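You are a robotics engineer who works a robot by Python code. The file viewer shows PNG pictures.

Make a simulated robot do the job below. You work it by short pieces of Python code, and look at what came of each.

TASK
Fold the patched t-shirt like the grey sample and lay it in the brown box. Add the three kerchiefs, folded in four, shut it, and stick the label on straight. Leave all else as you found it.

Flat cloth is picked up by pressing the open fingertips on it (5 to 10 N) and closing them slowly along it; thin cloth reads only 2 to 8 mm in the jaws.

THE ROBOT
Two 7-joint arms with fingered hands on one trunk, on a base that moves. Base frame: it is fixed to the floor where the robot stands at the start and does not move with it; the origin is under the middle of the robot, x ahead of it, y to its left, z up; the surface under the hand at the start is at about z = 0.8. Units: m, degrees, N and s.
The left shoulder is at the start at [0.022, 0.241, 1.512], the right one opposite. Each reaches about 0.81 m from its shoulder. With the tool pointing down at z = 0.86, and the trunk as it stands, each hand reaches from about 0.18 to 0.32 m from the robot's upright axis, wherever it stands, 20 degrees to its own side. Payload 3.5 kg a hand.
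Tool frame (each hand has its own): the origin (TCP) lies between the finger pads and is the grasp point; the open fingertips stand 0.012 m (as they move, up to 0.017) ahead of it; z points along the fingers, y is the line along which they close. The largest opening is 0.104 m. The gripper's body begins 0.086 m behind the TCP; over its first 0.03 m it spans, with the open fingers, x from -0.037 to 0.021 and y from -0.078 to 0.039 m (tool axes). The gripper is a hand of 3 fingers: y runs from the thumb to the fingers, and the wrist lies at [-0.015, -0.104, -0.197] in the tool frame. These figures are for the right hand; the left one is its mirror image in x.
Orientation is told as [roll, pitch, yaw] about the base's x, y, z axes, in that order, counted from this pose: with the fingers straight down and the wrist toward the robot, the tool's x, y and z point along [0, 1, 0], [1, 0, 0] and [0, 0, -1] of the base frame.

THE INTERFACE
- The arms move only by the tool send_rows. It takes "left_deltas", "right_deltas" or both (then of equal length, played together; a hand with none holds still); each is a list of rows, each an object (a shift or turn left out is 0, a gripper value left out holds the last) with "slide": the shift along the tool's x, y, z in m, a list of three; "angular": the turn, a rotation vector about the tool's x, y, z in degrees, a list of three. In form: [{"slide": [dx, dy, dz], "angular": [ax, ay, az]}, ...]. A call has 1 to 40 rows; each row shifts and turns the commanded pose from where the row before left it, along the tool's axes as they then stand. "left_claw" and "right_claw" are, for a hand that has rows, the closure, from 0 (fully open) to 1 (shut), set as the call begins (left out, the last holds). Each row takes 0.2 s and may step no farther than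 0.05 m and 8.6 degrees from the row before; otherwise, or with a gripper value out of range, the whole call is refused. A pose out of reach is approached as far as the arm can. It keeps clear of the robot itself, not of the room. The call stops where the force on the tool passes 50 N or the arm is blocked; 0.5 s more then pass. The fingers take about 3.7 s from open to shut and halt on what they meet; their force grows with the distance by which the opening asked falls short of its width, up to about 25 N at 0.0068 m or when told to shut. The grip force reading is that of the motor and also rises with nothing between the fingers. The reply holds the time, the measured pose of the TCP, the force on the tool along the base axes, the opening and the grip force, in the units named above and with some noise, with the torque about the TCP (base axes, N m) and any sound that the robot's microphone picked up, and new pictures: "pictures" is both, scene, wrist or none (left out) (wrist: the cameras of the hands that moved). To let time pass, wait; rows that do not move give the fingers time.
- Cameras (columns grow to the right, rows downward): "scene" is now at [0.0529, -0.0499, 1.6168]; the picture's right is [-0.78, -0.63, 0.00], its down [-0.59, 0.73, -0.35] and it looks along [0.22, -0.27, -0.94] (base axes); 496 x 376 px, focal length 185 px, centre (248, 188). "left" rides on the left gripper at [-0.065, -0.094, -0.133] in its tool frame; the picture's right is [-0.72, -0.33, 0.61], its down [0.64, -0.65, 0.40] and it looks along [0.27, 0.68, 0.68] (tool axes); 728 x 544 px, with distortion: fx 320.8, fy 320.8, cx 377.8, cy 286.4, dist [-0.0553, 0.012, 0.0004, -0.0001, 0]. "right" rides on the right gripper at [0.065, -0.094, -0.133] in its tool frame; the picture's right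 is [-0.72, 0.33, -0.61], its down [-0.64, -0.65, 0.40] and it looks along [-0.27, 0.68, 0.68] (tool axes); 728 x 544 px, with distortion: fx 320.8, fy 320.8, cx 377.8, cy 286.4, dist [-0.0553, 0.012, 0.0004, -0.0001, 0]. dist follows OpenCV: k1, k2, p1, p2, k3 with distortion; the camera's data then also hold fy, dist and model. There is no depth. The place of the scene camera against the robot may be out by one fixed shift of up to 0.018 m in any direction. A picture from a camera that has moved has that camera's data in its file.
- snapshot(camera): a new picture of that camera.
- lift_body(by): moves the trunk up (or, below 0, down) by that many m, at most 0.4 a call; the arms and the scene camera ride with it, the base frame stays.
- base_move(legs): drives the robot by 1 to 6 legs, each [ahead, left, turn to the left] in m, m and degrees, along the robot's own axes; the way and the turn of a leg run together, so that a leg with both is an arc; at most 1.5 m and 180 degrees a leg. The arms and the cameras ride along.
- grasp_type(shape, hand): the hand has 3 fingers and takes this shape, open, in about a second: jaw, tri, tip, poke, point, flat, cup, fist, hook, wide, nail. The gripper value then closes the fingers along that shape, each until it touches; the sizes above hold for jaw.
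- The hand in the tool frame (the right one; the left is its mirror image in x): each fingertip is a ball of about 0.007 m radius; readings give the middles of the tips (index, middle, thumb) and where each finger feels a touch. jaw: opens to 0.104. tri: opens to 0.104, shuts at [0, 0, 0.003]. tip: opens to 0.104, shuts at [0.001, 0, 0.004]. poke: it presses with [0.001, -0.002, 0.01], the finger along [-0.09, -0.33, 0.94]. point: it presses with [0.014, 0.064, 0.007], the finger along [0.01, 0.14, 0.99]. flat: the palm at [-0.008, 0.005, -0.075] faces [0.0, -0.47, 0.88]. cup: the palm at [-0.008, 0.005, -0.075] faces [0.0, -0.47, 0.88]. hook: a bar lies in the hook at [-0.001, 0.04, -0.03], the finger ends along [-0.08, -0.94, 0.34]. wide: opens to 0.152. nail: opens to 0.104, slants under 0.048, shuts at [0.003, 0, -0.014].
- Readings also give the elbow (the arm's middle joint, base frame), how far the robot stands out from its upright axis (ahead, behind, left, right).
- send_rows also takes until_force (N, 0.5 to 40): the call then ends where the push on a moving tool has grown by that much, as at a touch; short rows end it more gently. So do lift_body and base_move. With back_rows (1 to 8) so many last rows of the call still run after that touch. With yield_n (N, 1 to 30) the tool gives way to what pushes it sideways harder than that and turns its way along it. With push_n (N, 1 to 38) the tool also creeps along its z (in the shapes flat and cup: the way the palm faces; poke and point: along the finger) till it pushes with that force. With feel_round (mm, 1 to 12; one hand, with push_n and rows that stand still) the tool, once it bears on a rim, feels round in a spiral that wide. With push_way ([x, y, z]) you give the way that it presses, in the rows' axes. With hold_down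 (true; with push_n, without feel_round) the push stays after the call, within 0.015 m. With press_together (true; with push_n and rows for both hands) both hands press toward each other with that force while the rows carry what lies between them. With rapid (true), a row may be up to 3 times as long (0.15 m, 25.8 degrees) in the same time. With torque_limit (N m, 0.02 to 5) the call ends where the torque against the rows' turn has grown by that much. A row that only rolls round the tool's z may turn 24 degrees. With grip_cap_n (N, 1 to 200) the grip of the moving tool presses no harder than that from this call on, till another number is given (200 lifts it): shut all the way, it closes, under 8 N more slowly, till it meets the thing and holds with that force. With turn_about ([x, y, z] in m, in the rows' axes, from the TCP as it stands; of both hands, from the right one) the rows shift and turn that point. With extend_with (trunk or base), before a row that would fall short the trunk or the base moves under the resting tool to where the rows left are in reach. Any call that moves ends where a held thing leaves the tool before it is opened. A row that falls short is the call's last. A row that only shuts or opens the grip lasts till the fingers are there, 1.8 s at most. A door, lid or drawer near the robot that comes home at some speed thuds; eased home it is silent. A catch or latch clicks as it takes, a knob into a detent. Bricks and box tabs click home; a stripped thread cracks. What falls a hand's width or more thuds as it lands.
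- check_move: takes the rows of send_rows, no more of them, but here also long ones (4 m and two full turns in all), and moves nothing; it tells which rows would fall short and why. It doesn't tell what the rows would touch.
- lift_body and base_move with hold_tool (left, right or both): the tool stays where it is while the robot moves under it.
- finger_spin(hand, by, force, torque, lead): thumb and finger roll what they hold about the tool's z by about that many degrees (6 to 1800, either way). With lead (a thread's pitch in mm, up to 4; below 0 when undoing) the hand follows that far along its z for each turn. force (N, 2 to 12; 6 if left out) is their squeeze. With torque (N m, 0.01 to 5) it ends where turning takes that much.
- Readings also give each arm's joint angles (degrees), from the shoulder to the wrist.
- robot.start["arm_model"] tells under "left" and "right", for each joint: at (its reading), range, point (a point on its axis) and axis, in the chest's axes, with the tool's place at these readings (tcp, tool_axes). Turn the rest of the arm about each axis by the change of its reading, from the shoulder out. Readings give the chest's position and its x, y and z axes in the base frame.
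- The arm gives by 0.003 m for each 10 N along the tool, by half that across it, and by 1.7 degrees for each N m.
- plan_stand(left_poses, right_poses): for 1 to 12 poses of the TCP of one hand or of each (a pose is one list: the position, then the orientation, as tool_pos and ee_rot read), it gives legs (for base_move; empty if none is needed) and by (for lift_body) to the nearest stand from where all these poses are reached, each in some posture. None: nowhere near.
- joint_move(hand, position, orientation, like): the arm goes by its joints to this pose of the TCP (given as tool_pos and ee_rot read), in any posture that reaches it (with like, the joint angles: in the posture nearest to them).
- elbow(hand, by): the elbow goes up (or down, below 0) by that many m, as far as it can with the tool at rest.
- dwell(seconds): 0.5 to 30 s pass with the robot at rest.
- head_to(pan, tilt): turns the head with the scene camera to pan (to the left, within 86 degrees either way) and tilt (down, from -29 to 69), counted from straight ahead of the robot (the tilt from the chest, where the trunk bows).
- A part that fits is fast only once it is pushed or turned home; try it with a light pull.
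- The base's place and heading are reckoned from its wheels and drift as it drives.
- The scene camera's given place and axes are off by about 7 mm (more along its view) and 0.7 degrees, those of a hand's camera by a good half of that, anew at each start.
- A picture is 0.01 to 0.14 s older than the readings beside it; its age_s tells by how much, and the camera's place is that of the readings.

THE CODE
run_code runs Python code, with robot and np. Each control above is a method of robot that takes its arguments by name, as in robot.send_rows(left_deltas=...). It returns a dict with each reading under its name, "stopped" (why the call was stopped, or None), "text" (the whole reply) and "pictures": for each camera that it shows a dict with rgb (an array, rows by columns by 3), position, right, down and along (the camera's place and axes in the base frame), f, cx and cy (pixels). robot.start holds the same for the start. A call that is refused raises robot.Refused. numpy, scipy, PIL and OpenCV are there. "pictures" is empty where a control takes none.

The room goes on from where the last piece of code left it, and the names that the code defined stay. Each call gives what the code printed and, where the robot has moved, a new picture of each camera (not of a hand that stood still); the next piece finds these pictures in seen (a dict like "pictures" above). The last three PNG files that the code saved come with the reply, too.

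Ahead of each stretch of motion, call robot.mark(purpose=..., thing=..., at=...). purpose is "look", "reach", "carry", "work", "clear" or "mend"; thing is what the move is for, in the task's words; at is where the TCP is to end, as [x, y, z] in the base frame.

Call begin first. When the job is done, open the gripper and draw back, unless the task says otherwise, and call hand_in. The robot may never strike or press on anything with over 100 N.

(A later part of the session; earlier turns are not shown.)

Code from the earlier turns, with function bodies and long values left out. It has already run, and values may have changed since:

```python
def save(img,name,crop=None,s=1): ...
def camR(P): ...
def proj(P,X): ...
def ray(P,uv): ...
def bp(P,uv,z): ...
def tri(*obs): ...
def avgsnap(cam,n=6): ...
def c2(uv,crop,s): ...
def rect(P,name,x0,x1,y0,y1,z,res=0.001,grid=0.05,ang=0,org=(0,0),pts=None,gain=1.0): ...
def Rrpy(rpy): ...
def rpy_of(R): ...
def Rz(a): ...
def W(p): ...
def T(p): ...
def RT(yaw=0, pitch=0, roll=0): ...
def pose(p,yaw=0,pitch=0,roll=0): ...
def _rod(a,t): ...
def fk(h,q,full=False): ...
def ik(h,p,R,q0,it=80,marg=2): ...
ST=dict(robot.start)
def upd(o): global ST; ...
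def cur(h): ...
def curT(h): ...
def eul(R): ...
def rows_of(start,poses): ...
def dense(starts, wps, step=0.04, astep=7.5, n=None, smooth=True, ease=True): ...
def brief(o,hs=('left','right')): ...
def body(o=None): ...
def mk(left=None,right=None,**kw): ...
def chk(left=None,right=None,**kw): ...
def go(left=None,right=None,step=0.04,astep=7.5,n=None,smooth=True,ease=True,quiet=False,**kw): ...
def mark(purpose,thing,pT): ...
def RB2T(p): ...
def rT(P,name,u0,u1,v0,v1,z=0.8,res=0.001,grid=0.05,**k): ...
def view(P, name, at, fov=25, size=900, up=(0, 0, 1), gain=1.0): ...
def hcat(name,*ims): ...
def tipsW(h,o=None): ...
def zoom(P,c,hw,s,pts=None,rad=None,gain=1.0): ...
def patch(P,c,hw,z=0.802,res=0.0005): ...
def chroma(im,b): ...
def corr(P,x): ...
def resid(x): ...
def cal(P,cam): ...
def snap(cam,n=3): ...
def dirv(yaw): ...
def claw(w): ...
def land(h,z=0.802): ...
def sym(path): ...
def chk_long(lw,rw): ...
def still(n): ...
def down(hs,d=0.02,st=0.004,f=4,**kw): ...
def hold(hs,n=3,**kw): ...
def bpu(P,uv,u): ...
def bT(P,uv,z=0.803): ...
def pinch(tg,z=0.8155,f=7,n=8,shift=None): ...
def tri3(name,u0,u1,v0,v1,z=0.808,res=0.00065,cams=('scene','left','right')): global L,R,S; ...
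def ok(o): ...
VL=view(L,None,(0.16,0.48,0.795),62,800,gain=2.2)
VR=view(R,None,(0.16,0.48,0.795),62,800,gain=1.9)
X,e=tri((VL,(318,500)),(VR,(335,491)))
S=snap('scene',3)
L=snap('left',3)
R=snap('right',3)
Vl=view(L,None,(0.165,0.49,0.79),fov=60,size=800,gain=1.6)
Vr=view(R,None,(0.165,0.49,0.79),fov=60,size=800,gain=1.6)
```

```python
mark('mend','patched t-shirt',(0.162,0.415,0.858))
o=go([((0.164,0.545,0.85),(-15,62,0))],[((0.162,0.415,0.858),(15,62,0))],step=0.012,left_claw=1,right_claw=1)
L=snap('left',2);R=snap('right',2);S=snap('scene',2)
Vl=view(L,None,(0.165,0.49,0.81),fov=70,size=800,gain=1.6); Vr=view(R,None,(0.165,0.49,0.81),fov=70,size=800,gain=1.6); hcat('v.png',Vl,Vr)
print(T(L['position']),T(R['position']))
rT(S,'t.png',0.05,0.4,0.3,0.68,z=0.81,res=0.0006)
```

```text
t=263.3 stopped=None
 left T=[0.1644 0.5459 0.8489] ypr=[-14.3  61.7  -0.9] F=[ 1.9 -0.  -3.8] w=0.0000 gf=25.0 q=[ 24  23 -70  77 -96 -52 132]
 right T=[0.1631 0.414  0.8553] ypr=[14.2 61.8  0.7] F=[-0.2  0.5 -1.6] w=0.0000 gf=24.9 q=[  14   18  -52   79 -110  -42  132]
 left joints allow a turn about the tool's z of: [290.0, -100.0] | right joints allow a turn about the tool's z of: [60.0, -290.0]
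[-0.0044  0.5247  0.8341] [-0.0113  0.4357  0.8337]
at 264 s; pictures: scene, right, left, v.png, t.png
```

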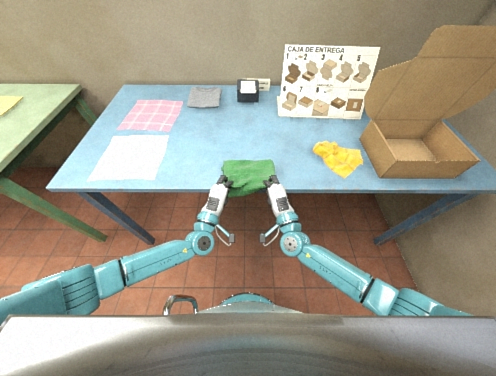

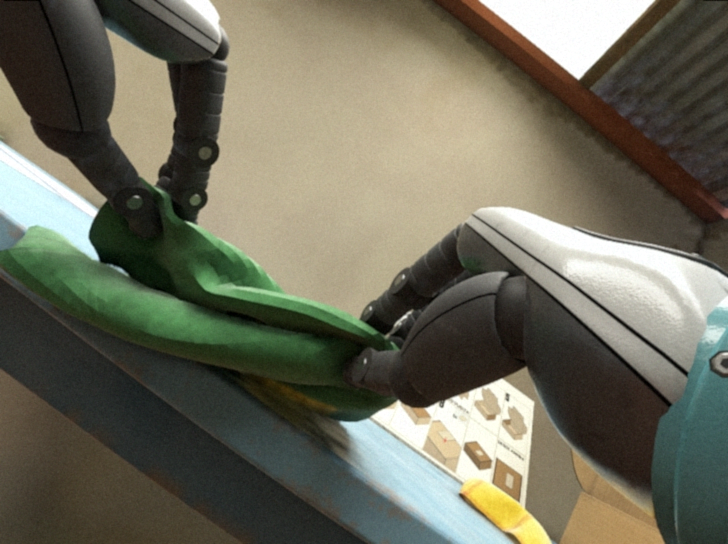

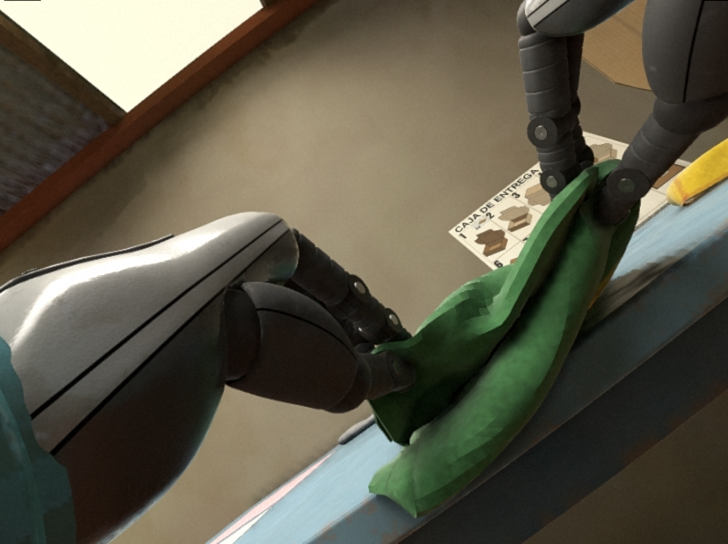

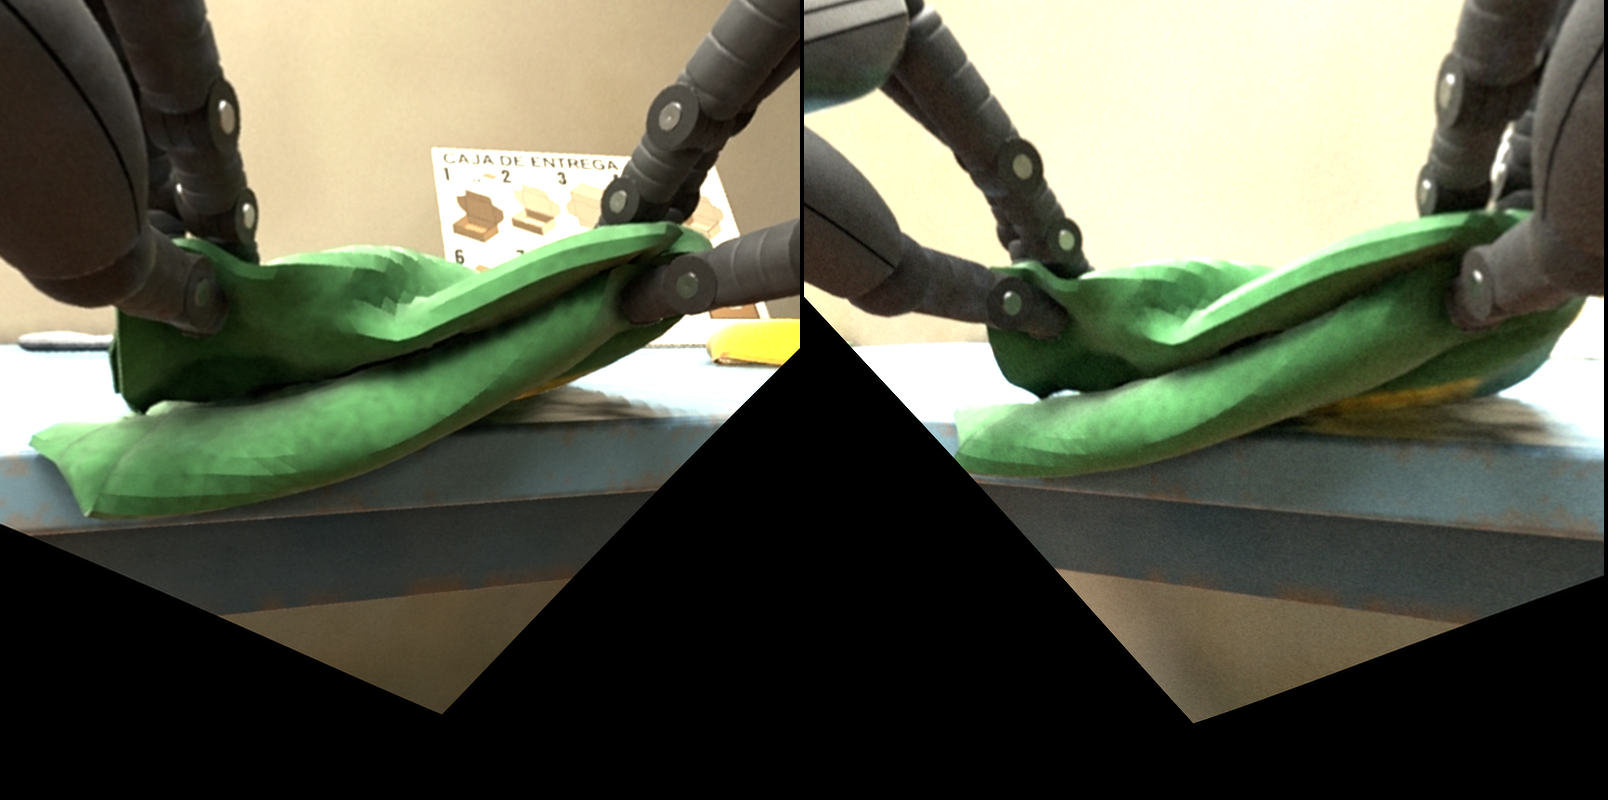

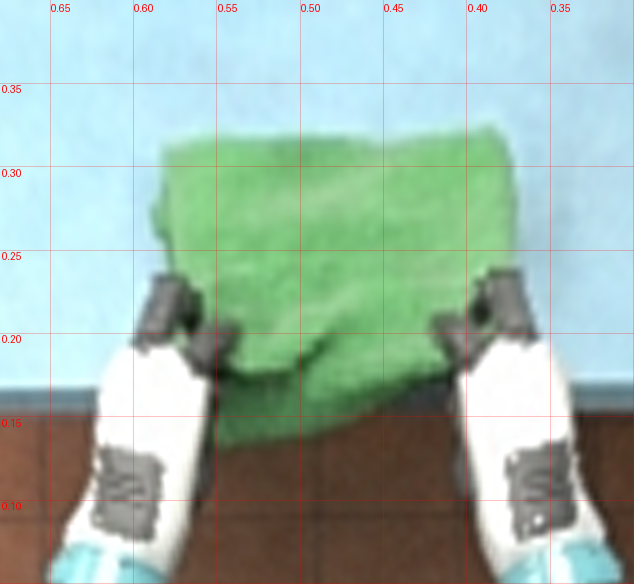

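```python
for uu in (0.14,0.15,0.16):
    print(uu,[np.round(bpu(Vl,p,uu),3).tolist() for p in [(88,515),(200,512),(300,492),(400,455),(500,400),(560,355)]])
# scene silhouette of the lower edge
for zz in (0.78,0.79,0.80):
    pts=[(0.133,0.55),(0.138,0.51),(0.148,0.48),(0.160,0.455),(0.17,0.425)]
    out=[]
    for u,v in pts:
        X=W([u,v,0.81]); c=S['position']; Y=c+(X-c)*(zz-c[2])/(0.81-c[2]); out.append(np.round(T(Y),3).tolist())
    print(zz,out)
# table edge from both hand cameras
print('edge',[np.round(bT(Vl,p,0.801),3).tolist() for p in [(10,457),(600,425),(780,418)]],[np.round(bT(Vr,p,0.801),3).tolist() for p in [(600,437),(780,450)]])
print('bottom',[np.round(bT(Vl,p,0.771),3).tolist() for p in [(100,532),(600,495)]])
save(S,'s.png',(200,140,300,230),9)
```

```text
0.14 [[[0.14, 0.572, 0.788]], [[0.14, 0.546, 0.787]], [[0.14, 0.521, 0.79]], [[0.14, 0.495, 0.799]], [[0.14, 0.468, 0.813]], [[0.14, 0.45, 0.825]]]
0.15 [[[0.15, 0.575, 0.785]], [[0.15, 0.548, 0.784]], [[0.15, 0.521, 0.787]], [[0.15, 0.493, 0.796]], [[0.15, 0.464, 0.811]], [[0.15, 0.445, 0.824]]]
0.16 [[[0.16, 0.578, 0.781]], [[0.16, 0.549, 0.78]], [[0.16, 0.521, 0.784]], [[0.16, 0.491, 0.794]], [[0.16, 0.46, 0.81]], [[0.16, 0.44, 0.823]]]
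0.78 [[0.152, 0.554, 0.78], [0.157, 0.512, 0.78], [0.168, 0.48, 0.78], [0.18, 0.454, 0.78], [0.191, 0.422, 0.78]]
0.79 [[0.146, 0.552, 0.79], [0.151, 0.511, 0.79], [0.161, 0.48, 0.79], [0.173, 0.454, 0.79], [0.184, 0.423, 0.79]]
0.8 [[0.139, 0.551, 0.8], [0.144, 0.511, 0.8], [0.155, 0.48, 0.8], [0.167, 0.455, 0.8], [0.177, 0.424, 0.8]]
edge [[[0.148, 0.591, 0.801]], [[0.159, 0.426, 0.801]], [[0.158, 0.359, 0.801]]] [[[0.167, 0.428, 0.801]], [[0.162, 0.383, 0.801]]]
bottom [[[0.175, 0.58, 0.771]], [[0.178, 0.413, 0.771]]]
at 264 s; pictures: s.png
```

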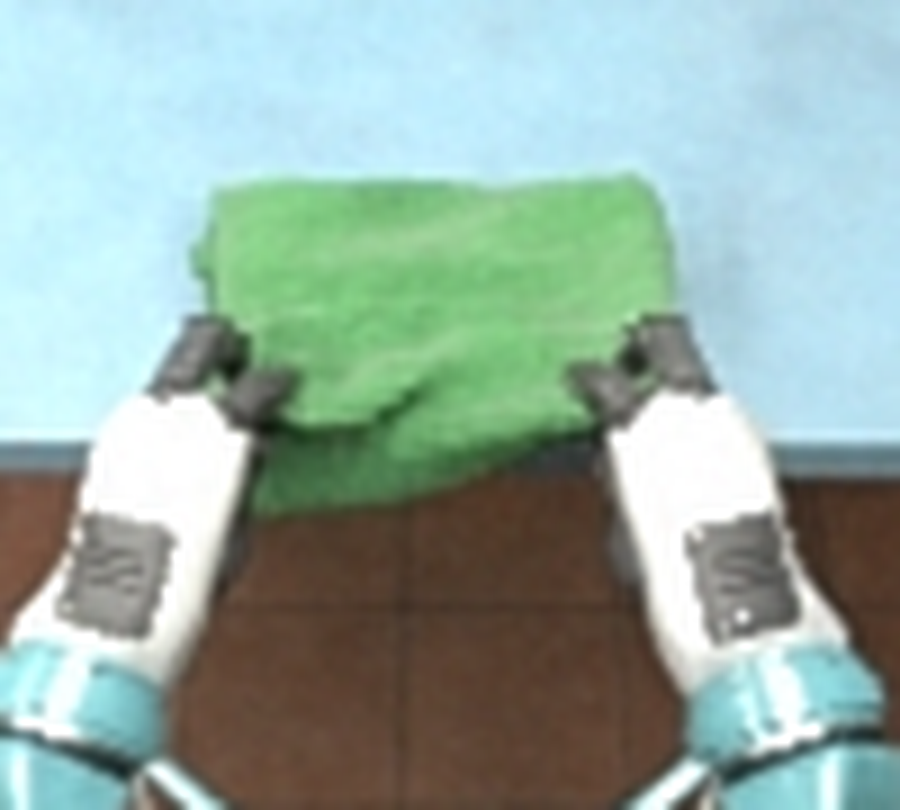

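```python
mark('mend','patched t-shirt',(0.12,0.55,0.805))
chk([((0.153,0.548,0.826),(-15,64,0)),((0.118,0.553,0.822),(-15,74,0)),((0.12,0.553,0.803),(-15,80,0)),((0.165,0.55,0.803),(-15,80,0))],None,step=0.01)
o=go([((0.153,0.549,0.826),(-15,64,0))],None,step=0.01,left_claw=1)
o=go([((0.151,0.549,0.826),(-15,65,0)),((0.116,0.555,0.824),(-15,73,0)),((0.112,0.556,0.806),(-15,79,0))],None,n=11,left_claw=claw(0.062))
def two(at,fov=70,gain=1.5,name='v.png'):
    global L,R,S,Vl,Vr
    L=snap('left',2);R=snap('right',2);S=snap('scene',2)
    Vl=view(L,None,at,fov=fov,size=800,gain=gain); Vr=view(R,None,at,fov=fov,size=800,gain=gain); hcat(name,Vl,Vr)
two((0.16,0.52,0.805))
print(T(L['position']),T(R['position']),T(tipsW('left')))
rT(S,'t.png',0.05,0.4,0.3,0.68,z=0.80,res=0.0006)
```

```text
13 rows: left hand would fall short: row 11, 12, 13 (row 11: the arm is stretched; short by 0.007 m and 0.0 degrees; the last pose is in reach with the trunk moved by -0.1 m; with extend_with the robot looks for a place from which the rows are in reach)
left fingertips at the last pose, as now bent (base frame): [[0.373, 0.427, 0.807], [0.384, 0.443, 0.807], [0.375, 0.436, 0.794]]
t=265.3 stopped=None
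 left T=[0.1543 0.5484 0.8255] ypr=[-15.8  64.2   0.8] F=[ 2.1 -0.2 -2.9] w=0.0000 gf=24.9 q=[  24   20  -73   68 -102  -58  140]
 left joints allow a turn about the tool's z of: [280.0, -100.0]
t=267.9 stopped=None
 left T=[0.1116 0.5565 0.8067] ypr=[-12.8  79.1  -2.4] F=[ 2.5 -1.  -3.3] w=0.0613 gf=0.0 q=[  23    9  -78   39 -116  -84  159]
 left joints allow a turn about the tool's z of: [150.0, -20.0]
[-0.0461  0.5322  0.7455] [-0.0111  0.4357  0.8335] [[0.1213 0.5475 0.8435]
 [0.1255 0.5646 0.8439]
 [0.1065 0.5582 0.7684]]
at 268 s; pictures: scene, left, v.png, t.png
```

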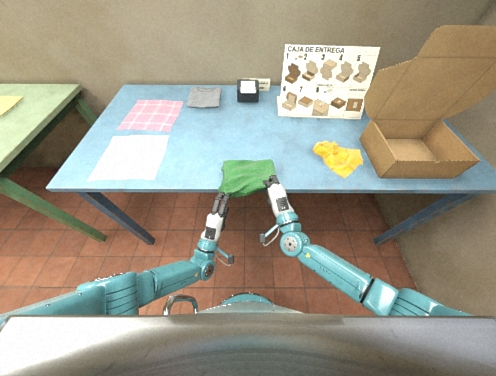

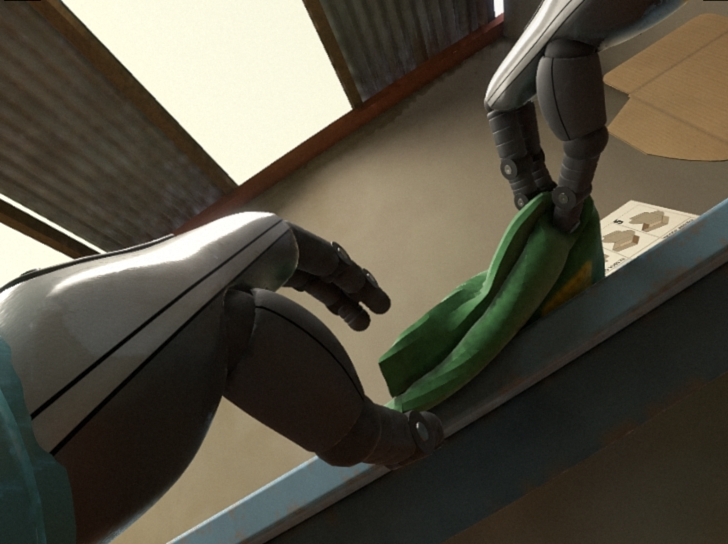

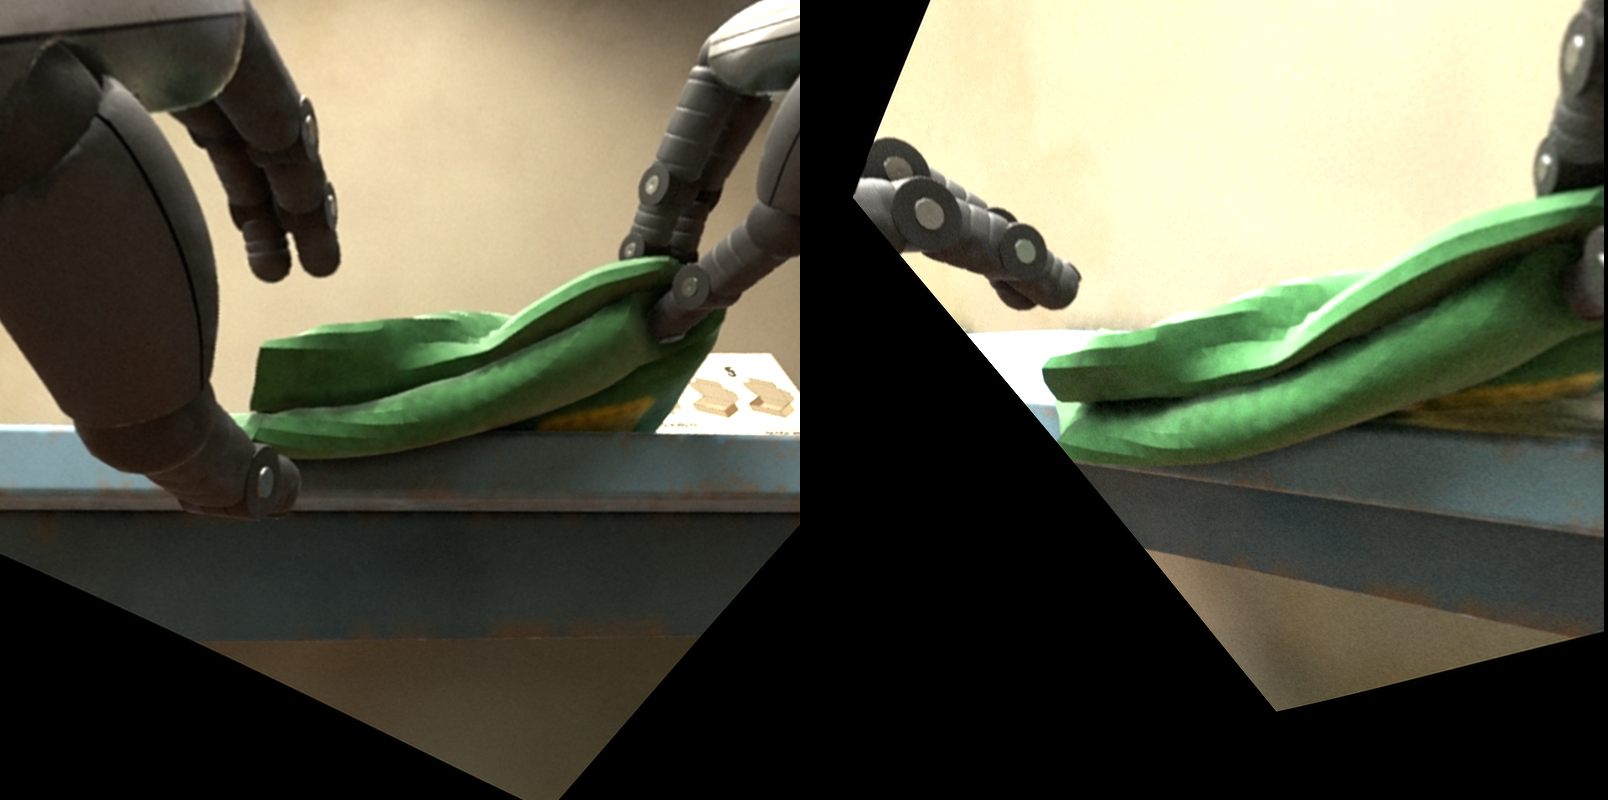

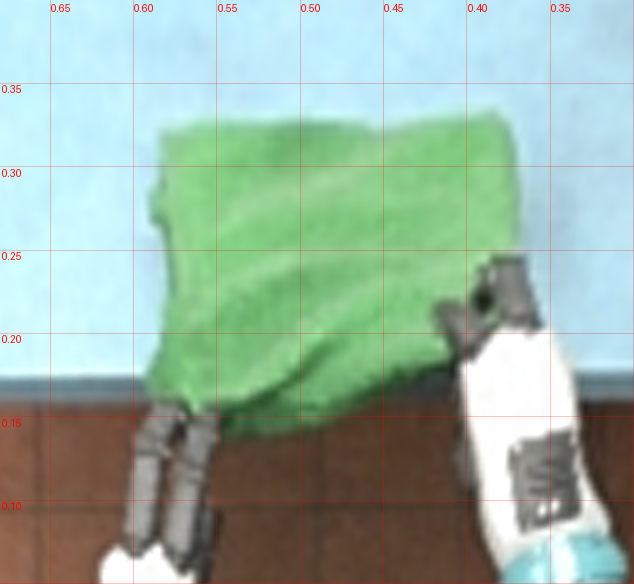

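```python
def tT(*a):
    r_=tri(*a); 
    return (np.round(T(r_[0]),4),r_[1]) if isinstance(r_,tuple) else np.round(T(r_),4)
print('upper corner',tT((Vl,(262,348)),(Vr,(241,368))))
print('lower corner',tT((Vl,(255,443)),(Vr,(257,440))))
for uu in (0.14,0.15,0.16):
    print(uu,[np.round(bpu(Vl,p,uu),3).tolist() for p in [(310,455),(400,450)]],[np.round(bpu(Vr,p,uu),3).tolist() for p in [(320,458),(400,452)]])
for pch in (76,73,70):
    chk([((0.135,0.553,0.802),(-15,pch,0)),((0.167,0.55,0.802),(-15,pch,0)),((0.168,0.55,0.84),(-15,pch,0))],None,step=0.01)
```

```text
upper corner (array([0.1368, 0.5681, 0.8158]), [array([-0., -0.]), array([0., 0.])])
lower corner (array([0.1491, 0.5716, 0.787 ]), [array([-2.8, -4. ]), array([3. , 3.5])])
0.14 [[[0.14, 0.551, 0.78]], [[0.14, 0.521, 0.782]]] [[[0.14, 0.539, 0.787]], [[0.14, 0.51, 0.792]]]
0.15 [[[0.15, 0.552, 0.782]], [[0.15, 0.521, 0.784]]] [[[0.15, 0.546, 0.784]], [[0.15, 0.515, 0.79]]]
0.16 [[[0.16, 0.553, 0.784]], [[0.16, 0.52, 0.786]]] [[[0.16, 0.553, 0.781]], [[0.16, 0.52, 0.787]]]
10 rows: every row is in reach
left fingertips at the last pose, as now bent (base frame): [[0.381, 0.423, 0.876], [0.392, 0.436, 0.876], [0.37, 0.44, 0.802]]
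10 rows: every row is in reach
left fingertips at the last pose, as now bent (base frame): [[0.383, 0.422, 0.875], [0.393, 0.435, 0.875], [0.368, 0.441, 0.802]]
10 rows: every row is in reach
left fingertips at the last pose, as now bent (base frame): [[0.384, 0.421, 0.874], [0.395, 0.434, 0.874], [0.366, 0.443, 0.802]]
at 268 s; pictures: scene
```

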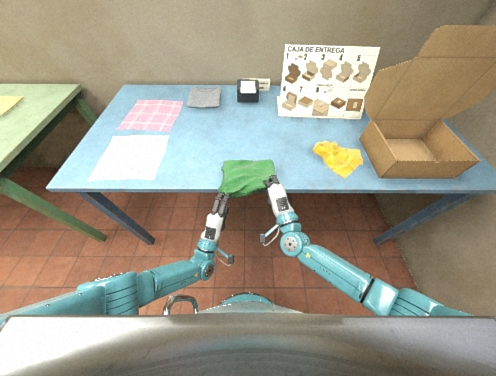

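```python
for uu in (0.165,0.17,0.175,0.18):
    print(uu,np.round(bpu(Vl,(100,427),uu),4),np.round(bpu(Vl,(760,435),uu),4),np.round(bpu(Vr,(700,443),uu),4),np.round(bpu(Vl,(100,490),uu),4),np.round(bpu(Vr,(700,520),uu),4))
mark('mend','patched t-shirt',(0.168,0.55,0.835))
o=go([((0.135,0.553,0.802),(-15,76,0)),((0.168,0.549,0.803),(-15,76,0)),((0.169,0.549,0.83),(-15,76,0))],None,step=0.009,left_claw=claw(0.062))
two((0.16,0.53,0.81))
print(T(L['position']),T(R['position']),T(tipsW('left')))
rT(S,'t.png',0.05,0.4,0.3,0.68,z=0.80,res=0.0006)
```

```text
0.165 [[0.165  0.6304 0.7942]] [[0.165  0.3778 0.7945]] [[0.165  0.4295 0.7982]] [[0.165  0.6272 0.7711]] [[0.165  0.428  0.7761]]
0.17 [[0.17   0.6327 0.7954]] [[0.17   0.3741 0.7957]] [[0.17   0.4293 0.7972]] [[0.17   0.6294 0.7717]] [[0.17   0.4278 0.7745]]
0.175 [[0.175  0.6351 0.7965]] [[0.175  0.3705 0.7968]] [[0.175  0.4292 0.7962]] [[0.175  0.6317 0.7723]] [[0.175  0.4276 0.7729]]
0.18 [[0.18   0.6374 0.7977]] [[0.18   0.3668 0.798 ]] [[0.18   0.429  0.7952]] [[0.18   0.6339 0.773 ]] [[0.18   0.4273 0.7712]]
t=270.2 stopped=None
 left T=[0.1693 0.5491 0.8297] ypr=[-14.9  75.8   0.3] F=[ 2.7 -0.4 -3.9] w=0.0613 gf=0.2 q=[  28   11  -76   45 -112  -73  155]
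 left joints allow a turn about the tool's z of: [160.0, -30.0]
[0.0086 0.5245 0.7766] [-0.0112  0.4358  0.8335] [[0.1809 0.5392 0.8657]
 [0.185  0.5564 0.8663]
 [0.1621 0.5516 0.7918]]
at 270 s; pictures: scene, left, v.png, t.png
```

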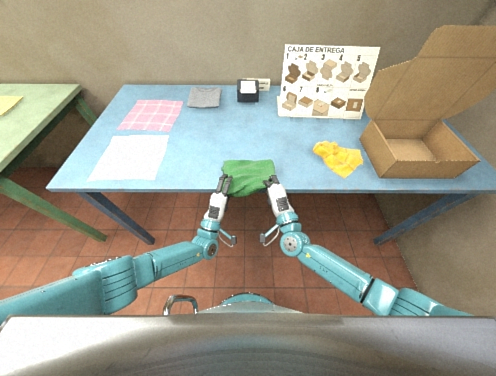

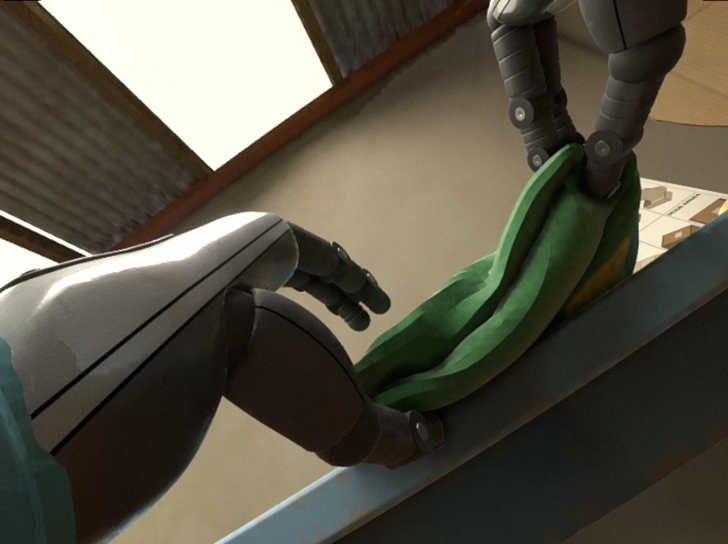

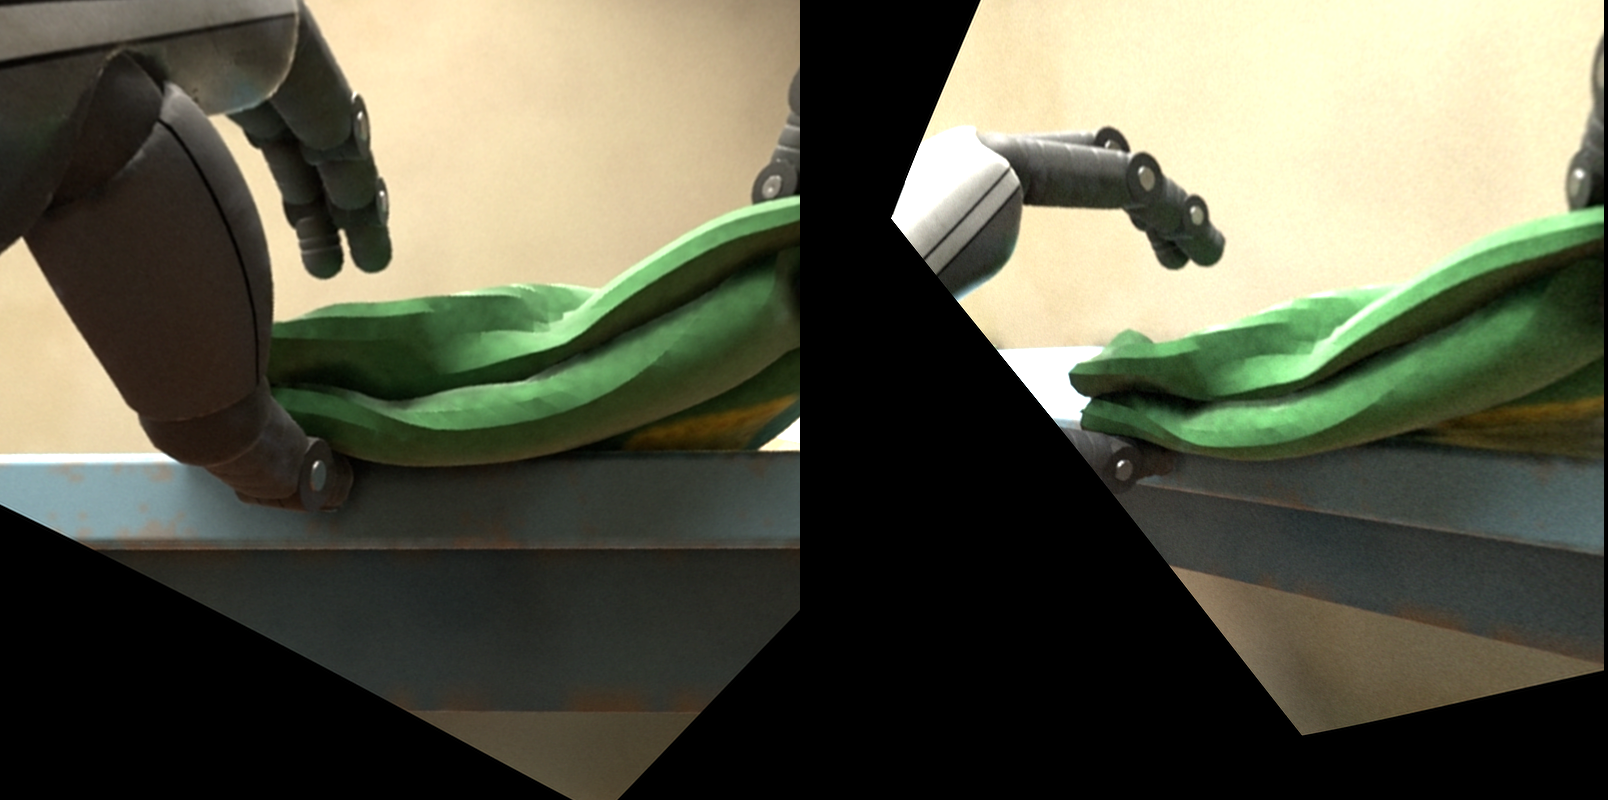

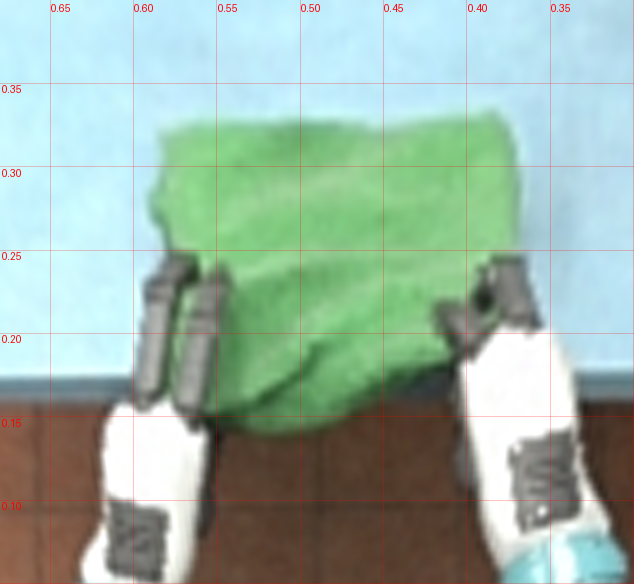

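```python
mark('mend','patched t-shirt',(0.168,0.549,0.84))
o=go([((0.168,0.549,0.84),(-15,70,0))],None,n=12,left_claw=1.0)
two((0.16,0.50,0.83))
print(T(tipsW('left')))
rT(S,'t.png',0.05,0.4,0.3,0.68,z=0.82,res=0.0006)
```

```text
t=273.1 stopped=None
 left T=[0.1683 0.5495 0.8395] ypr=[-15.4  70.2   0.1] F=[ 2.5 -1.  -4.1] w=0.0000 gf=25.5 q=[  27   18  -74   61 -107  -63  146]
 left joints allow a turn about the tool's z of: [280.0, -100.0]
[[0.1703 0.543  0.8407]
 [0.1763 0.5611 0.8406]
 [0.1676 0.5503 0.8244]]
at 275 s; pictures: scene, left, v.png, t.png
```

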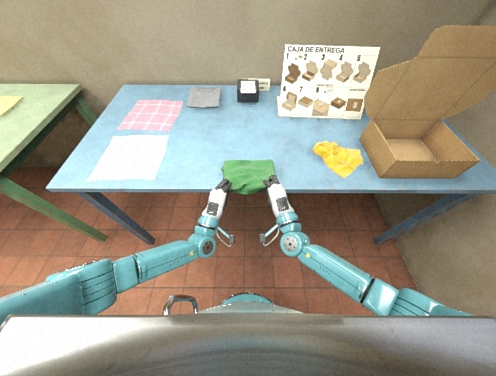

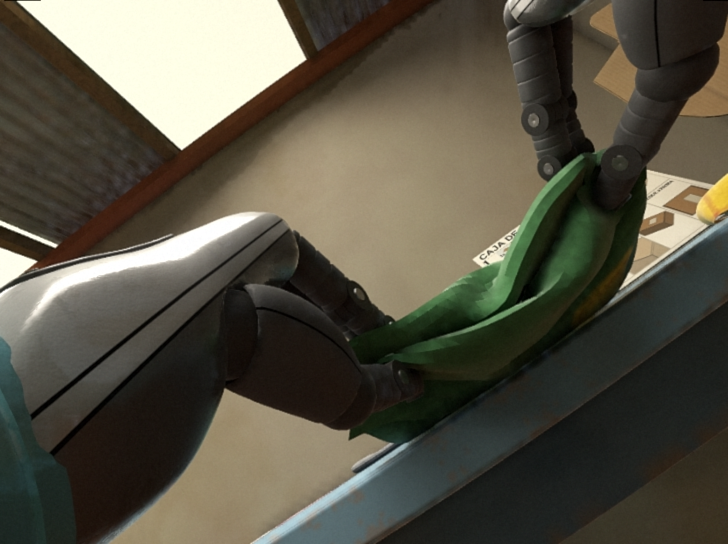

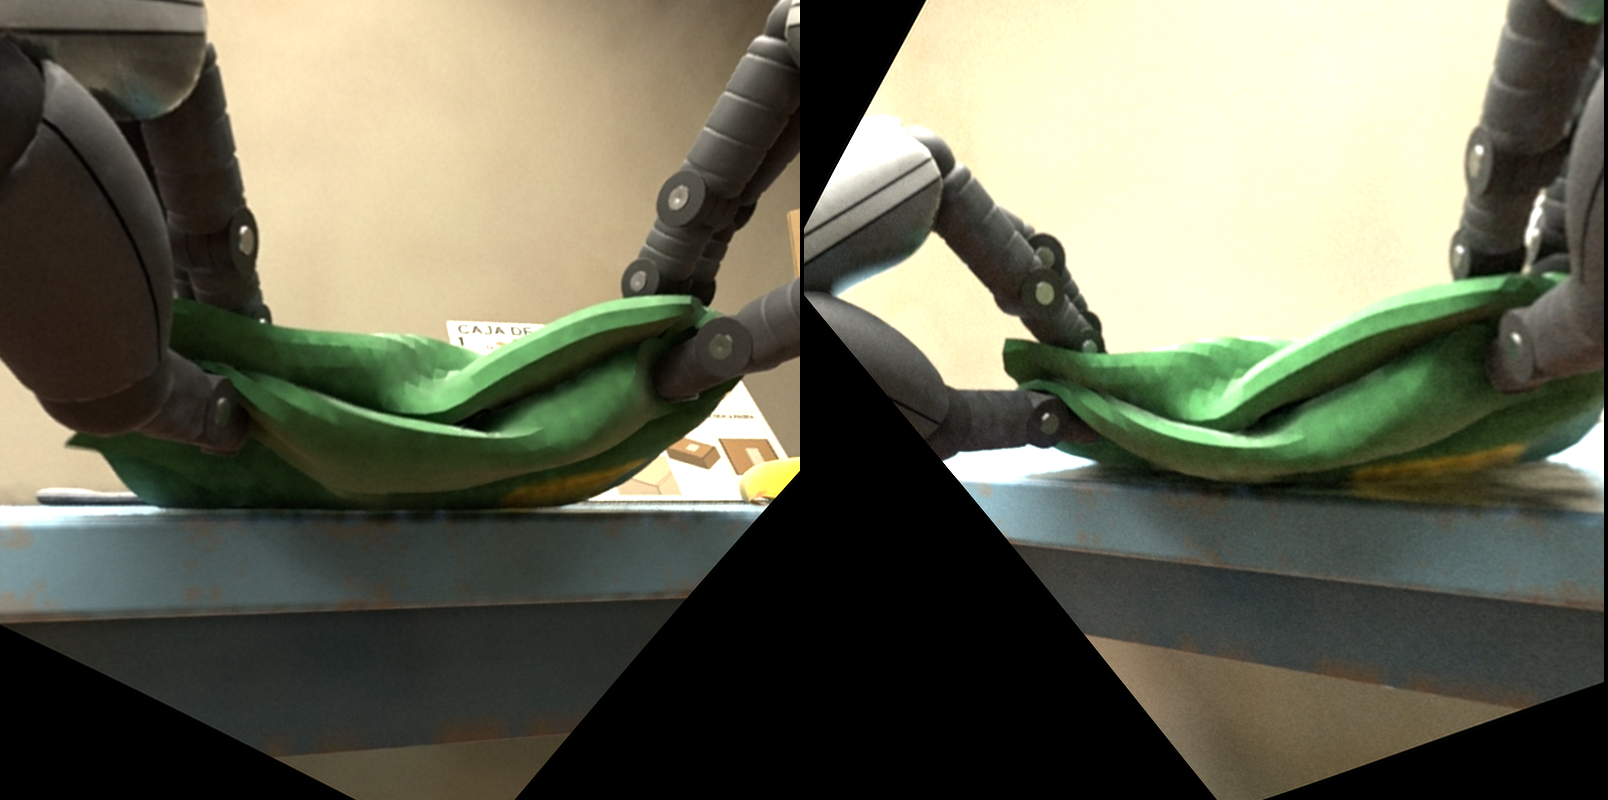

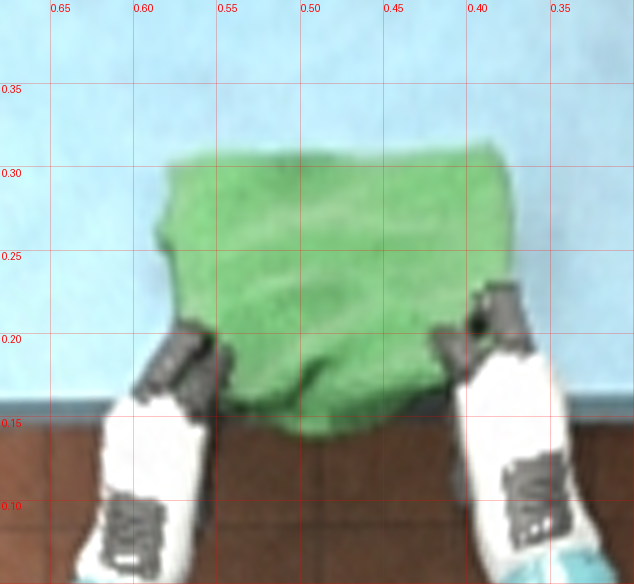

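```python
def campos(h,p,ypr):
    R_=RT(*ypr); c=np.array([-0.065 if h=='left' else 0.065,-0.094,-0.133]); return T(W(p)+R_@c)
for ypr in [(-15,62,0),(-15,10,8),(-15,10,-8),(-15,-10,8),(-15,-10,-8),(-18,-10,-8)]:
    print(ypr,np.round(campos('left',(0,0.07,0),ypr),3))
vc=0.482
for rl in (-8,):
    l,r=sym([(0.19,0.069,0.93,-15,45,rl/2),(0.17,0.07,1.03,-15,25,rl),(0.10,0.07,1.115,-15,15,rl),(0.10,0.07,0.97,-15,10,rl),(0.17,0.07,0.89,-17,0,rl),(0.215,0.07,0.832,-18,-10,rl)])
    chk(l,r,step=0.03)
S=snap('scene',4)
view(S,'b.png',(0.35,-0.17,0.9),fov=36,size=1000)
```

```text
(-15, 62, 0) [-0.173  0.049 -0.021]
(-15, 10, 8) [-0.131  0.019  0.104]
(-15, 10, -8) [-0.125  0.056  0.122]
(-15, -10, 8) [-0.09   0.008  0.137]
(-15, -10, -8) [-0.078  0.043  0.155]
(-18, -10, -8) [-0.079  0.047  0.155]
22 rows: every row is in reach
left fingertips at the last pose, as now bent (base frame): [[0.414, 0.414, 0.829], [0.423, 0.422, 0.826], [0.405, 0.428, 0.831]]
right fingertips at the last pose, as now bent (base frame): [[0.369, 0.298, 0.827], [0.366, 0.278, 0.824], [0.349, 0.292, 0.83]]
at 275 s; pictures: scene, b.png
```

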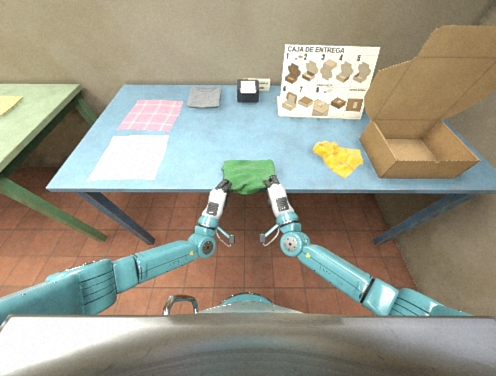

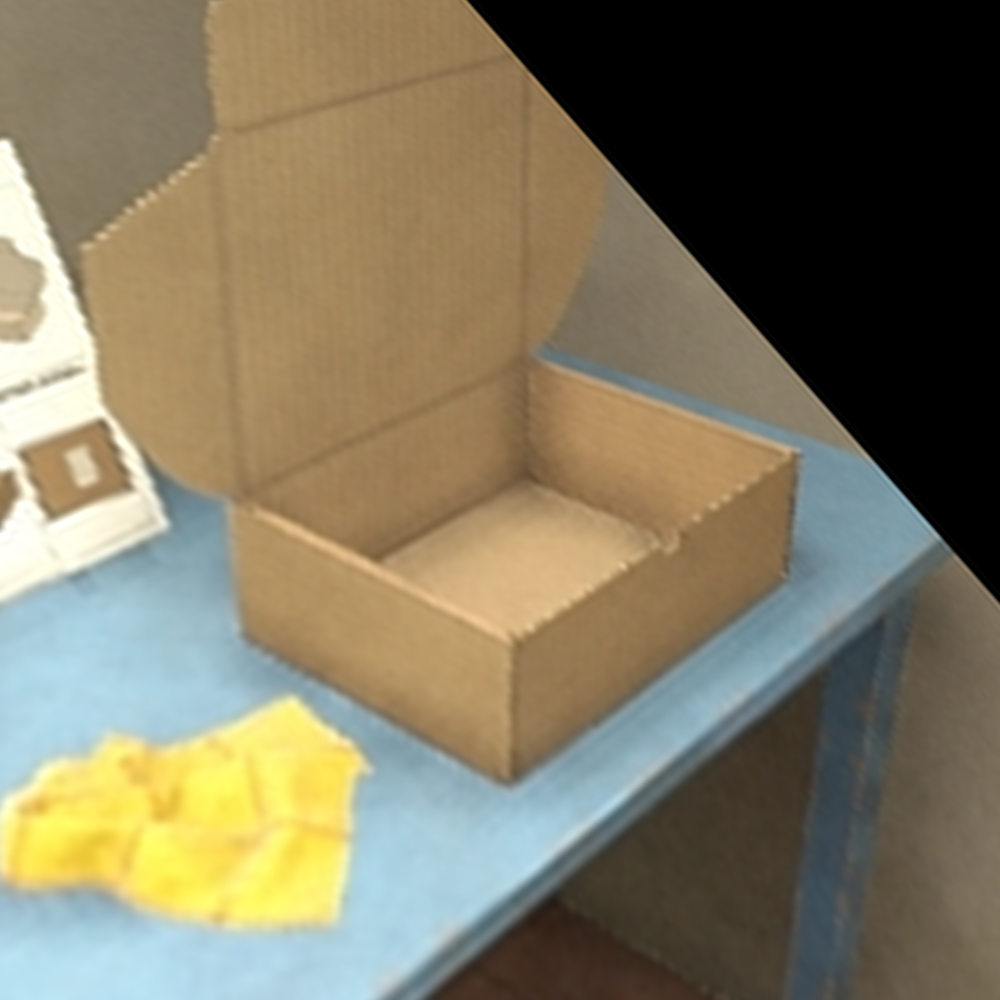

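```python
Vb=view(S,None,(0.35,-0.17,0.9),fov=36,size=1000)
print('bottom',[np.round(bT(Vb,p,0.801),3).tolist() for p in [(513,785),(243,637),(788,577),(529,478)]])
for zz in (0.905,0.912): print('top',[np.round(bT(Vb,p,zz),3).tolist() for p in [(514,640),(232,505),(800,452),(535,355)]])
mark('carry','patched t-shirt',(0.10,0.552,1.115))
l,r=sym([(0.19,0.069,0.93,-15,47,-3),(0.18,0.07,1.03,-15,27,-7),(0.10,0.07,1.115,-15,15,-8)])
o=go(l,r,step=0.025,left_claw=1,right_claw=1)
two((0.10,0.48,1.04),fov=90,gain=1.3)
view(S,'t.png',(0.10,0.48,1.04),fov=40,size=800)
```

```text
bottom [[[0.235, -0.052, 0.801]], [[0.472, -0.047, 0.801]], [[0.239, -0.355, 0.801]], [[0.474, -0.345, 0.801]]]
top [[[0.234, -0.05, 0.905]], [[0.467, -0.045, 0.905]], [[0.236, -0.348, 0.905]], [[0.476, -0.353, 0.905]]]
top [[[0.227, -0.042, 0.912]], [[0.457, -0.038, 0.912]], [[0.23, -0.336, 0.912]], [[0.466, -0.341, 0.912]]]
t=278.1 stopped=None
 left T=[0.1003 0.5517 1.1155] ypr=[-15.   14.8  -7.8] F=[ 1.2 -0.1 -1.6] w=0.0000 gf=25.1 q=[ 69  38 -58 134  39 -88  66]
 right T=[0.1004 0.4135 1.1144] ypr=[15.1 14.9  7.7] F=[0.6 0.1 0.3] w=0.0000 gf=24.7 q=[ 57  28 -46 134  32 -98  56]
 left joints allow a turn about the tool's z of: [230.0, -100.0] | right joints allow a turn about the tool's z of: [90.0, -240.0]
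at 280 s; pictures: scene, right, left, v.png, t.png
```

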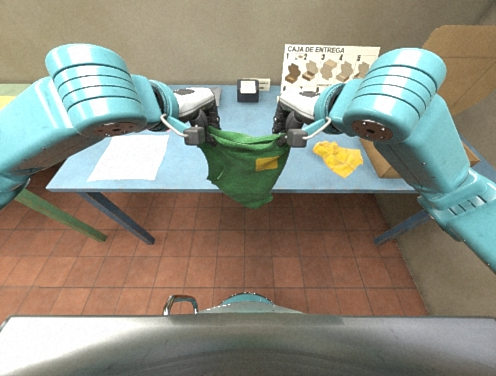

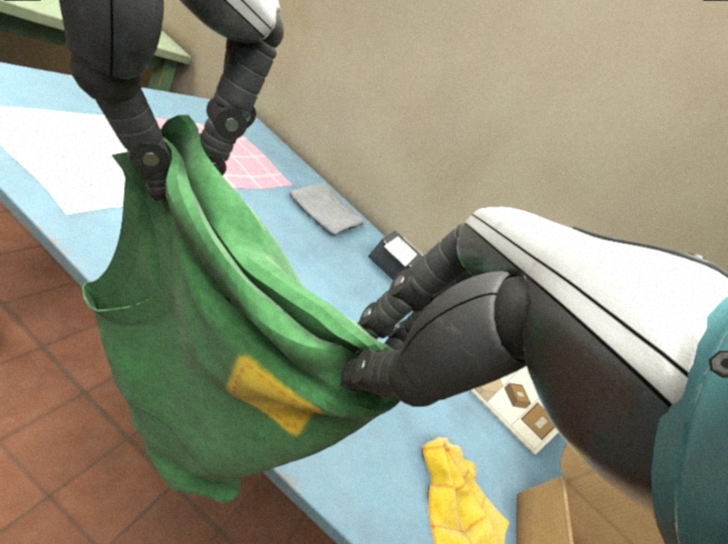

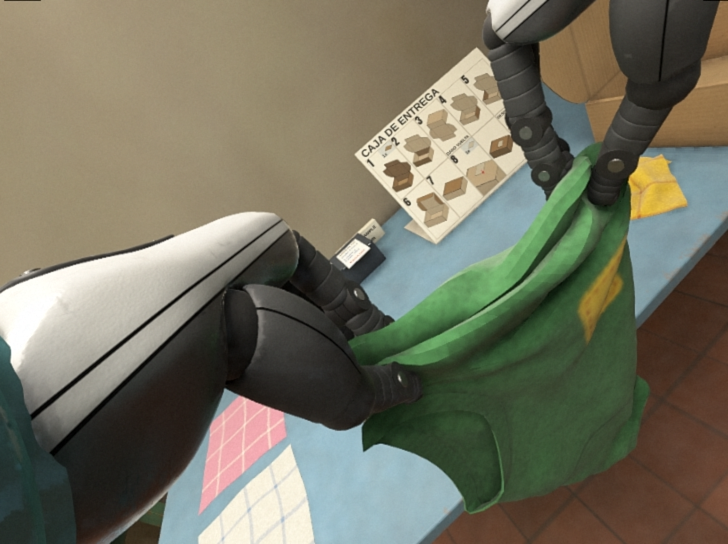

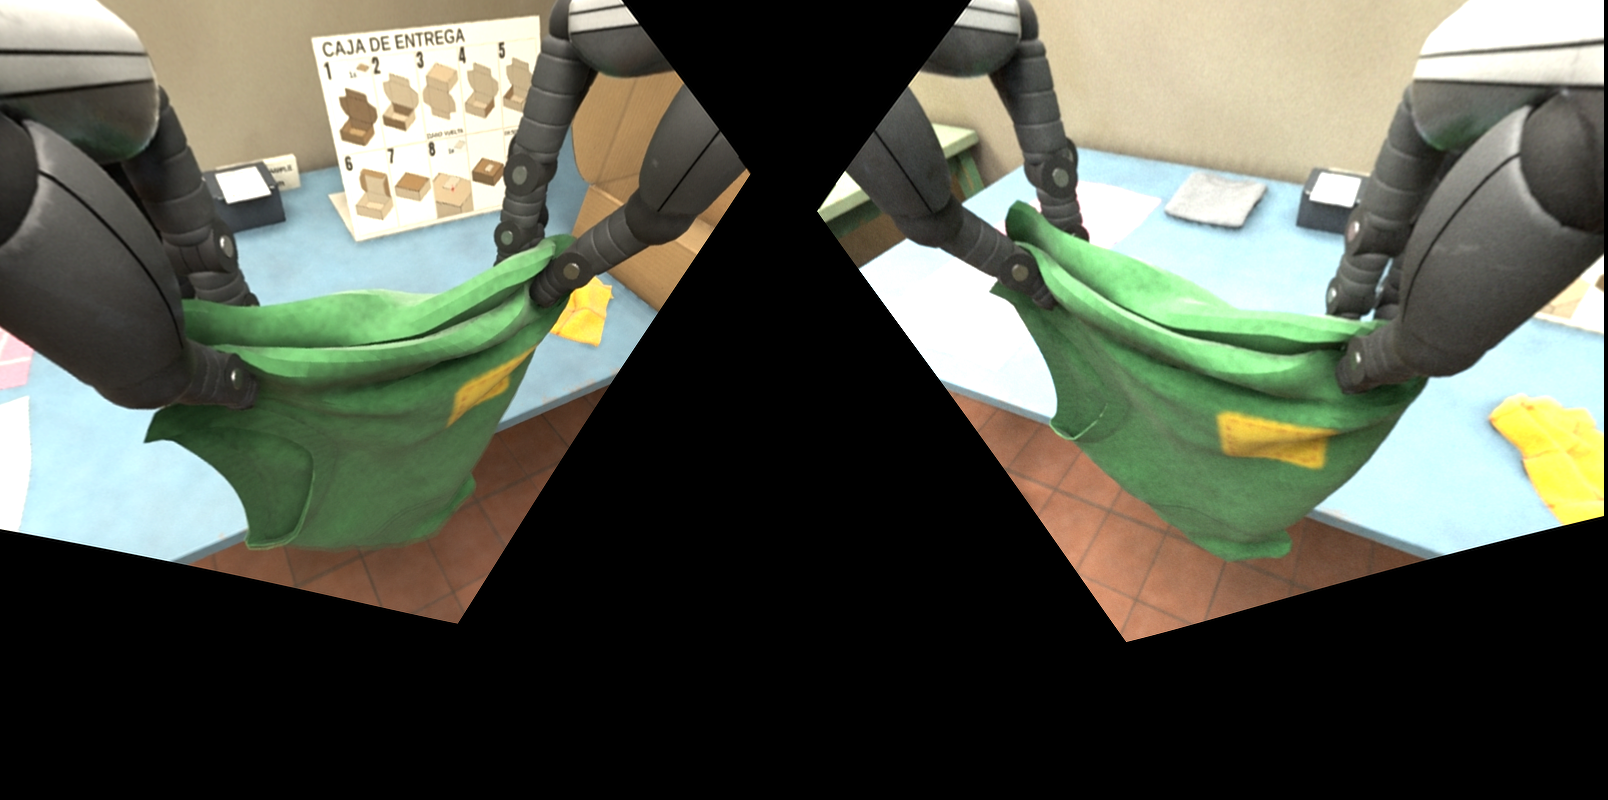

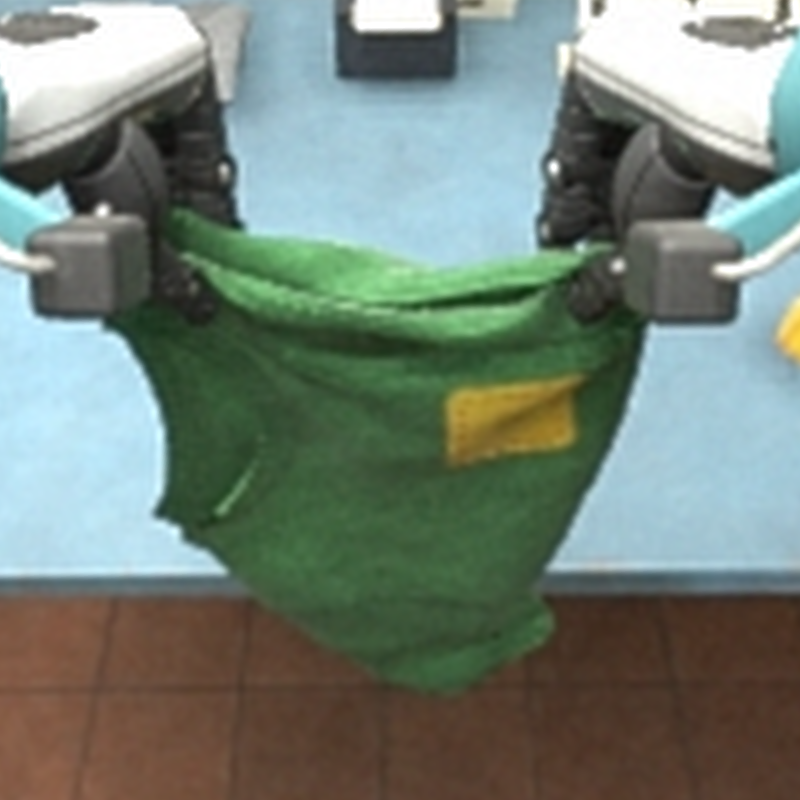

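```python
L=snap('left',5);R=snap('right',5);S=snap('scene',6)
at=(0.10,0.48,0.99)
Vl=view(L,None,at,fov=62,size=800,gain=1.6,up=(1,0,1));Vr=view(R,None,at,fov=62,size=800,gain=1.6,up=(1,0,1));Vs=view(S,None,at,fov=30,size=800,gain=1.5)
hcat('v.png',Vl,Vr); save(Vs,'t.png')
print(T(L['position']),T(R['position']),T(S['position']))
```

```text
[-0.0274  0.5384  1.2274] [-0.0363  0.4258  1.2258] [-0.2255  0.48    1.3835]
at 280 s; pictures: v.png, t.png
```

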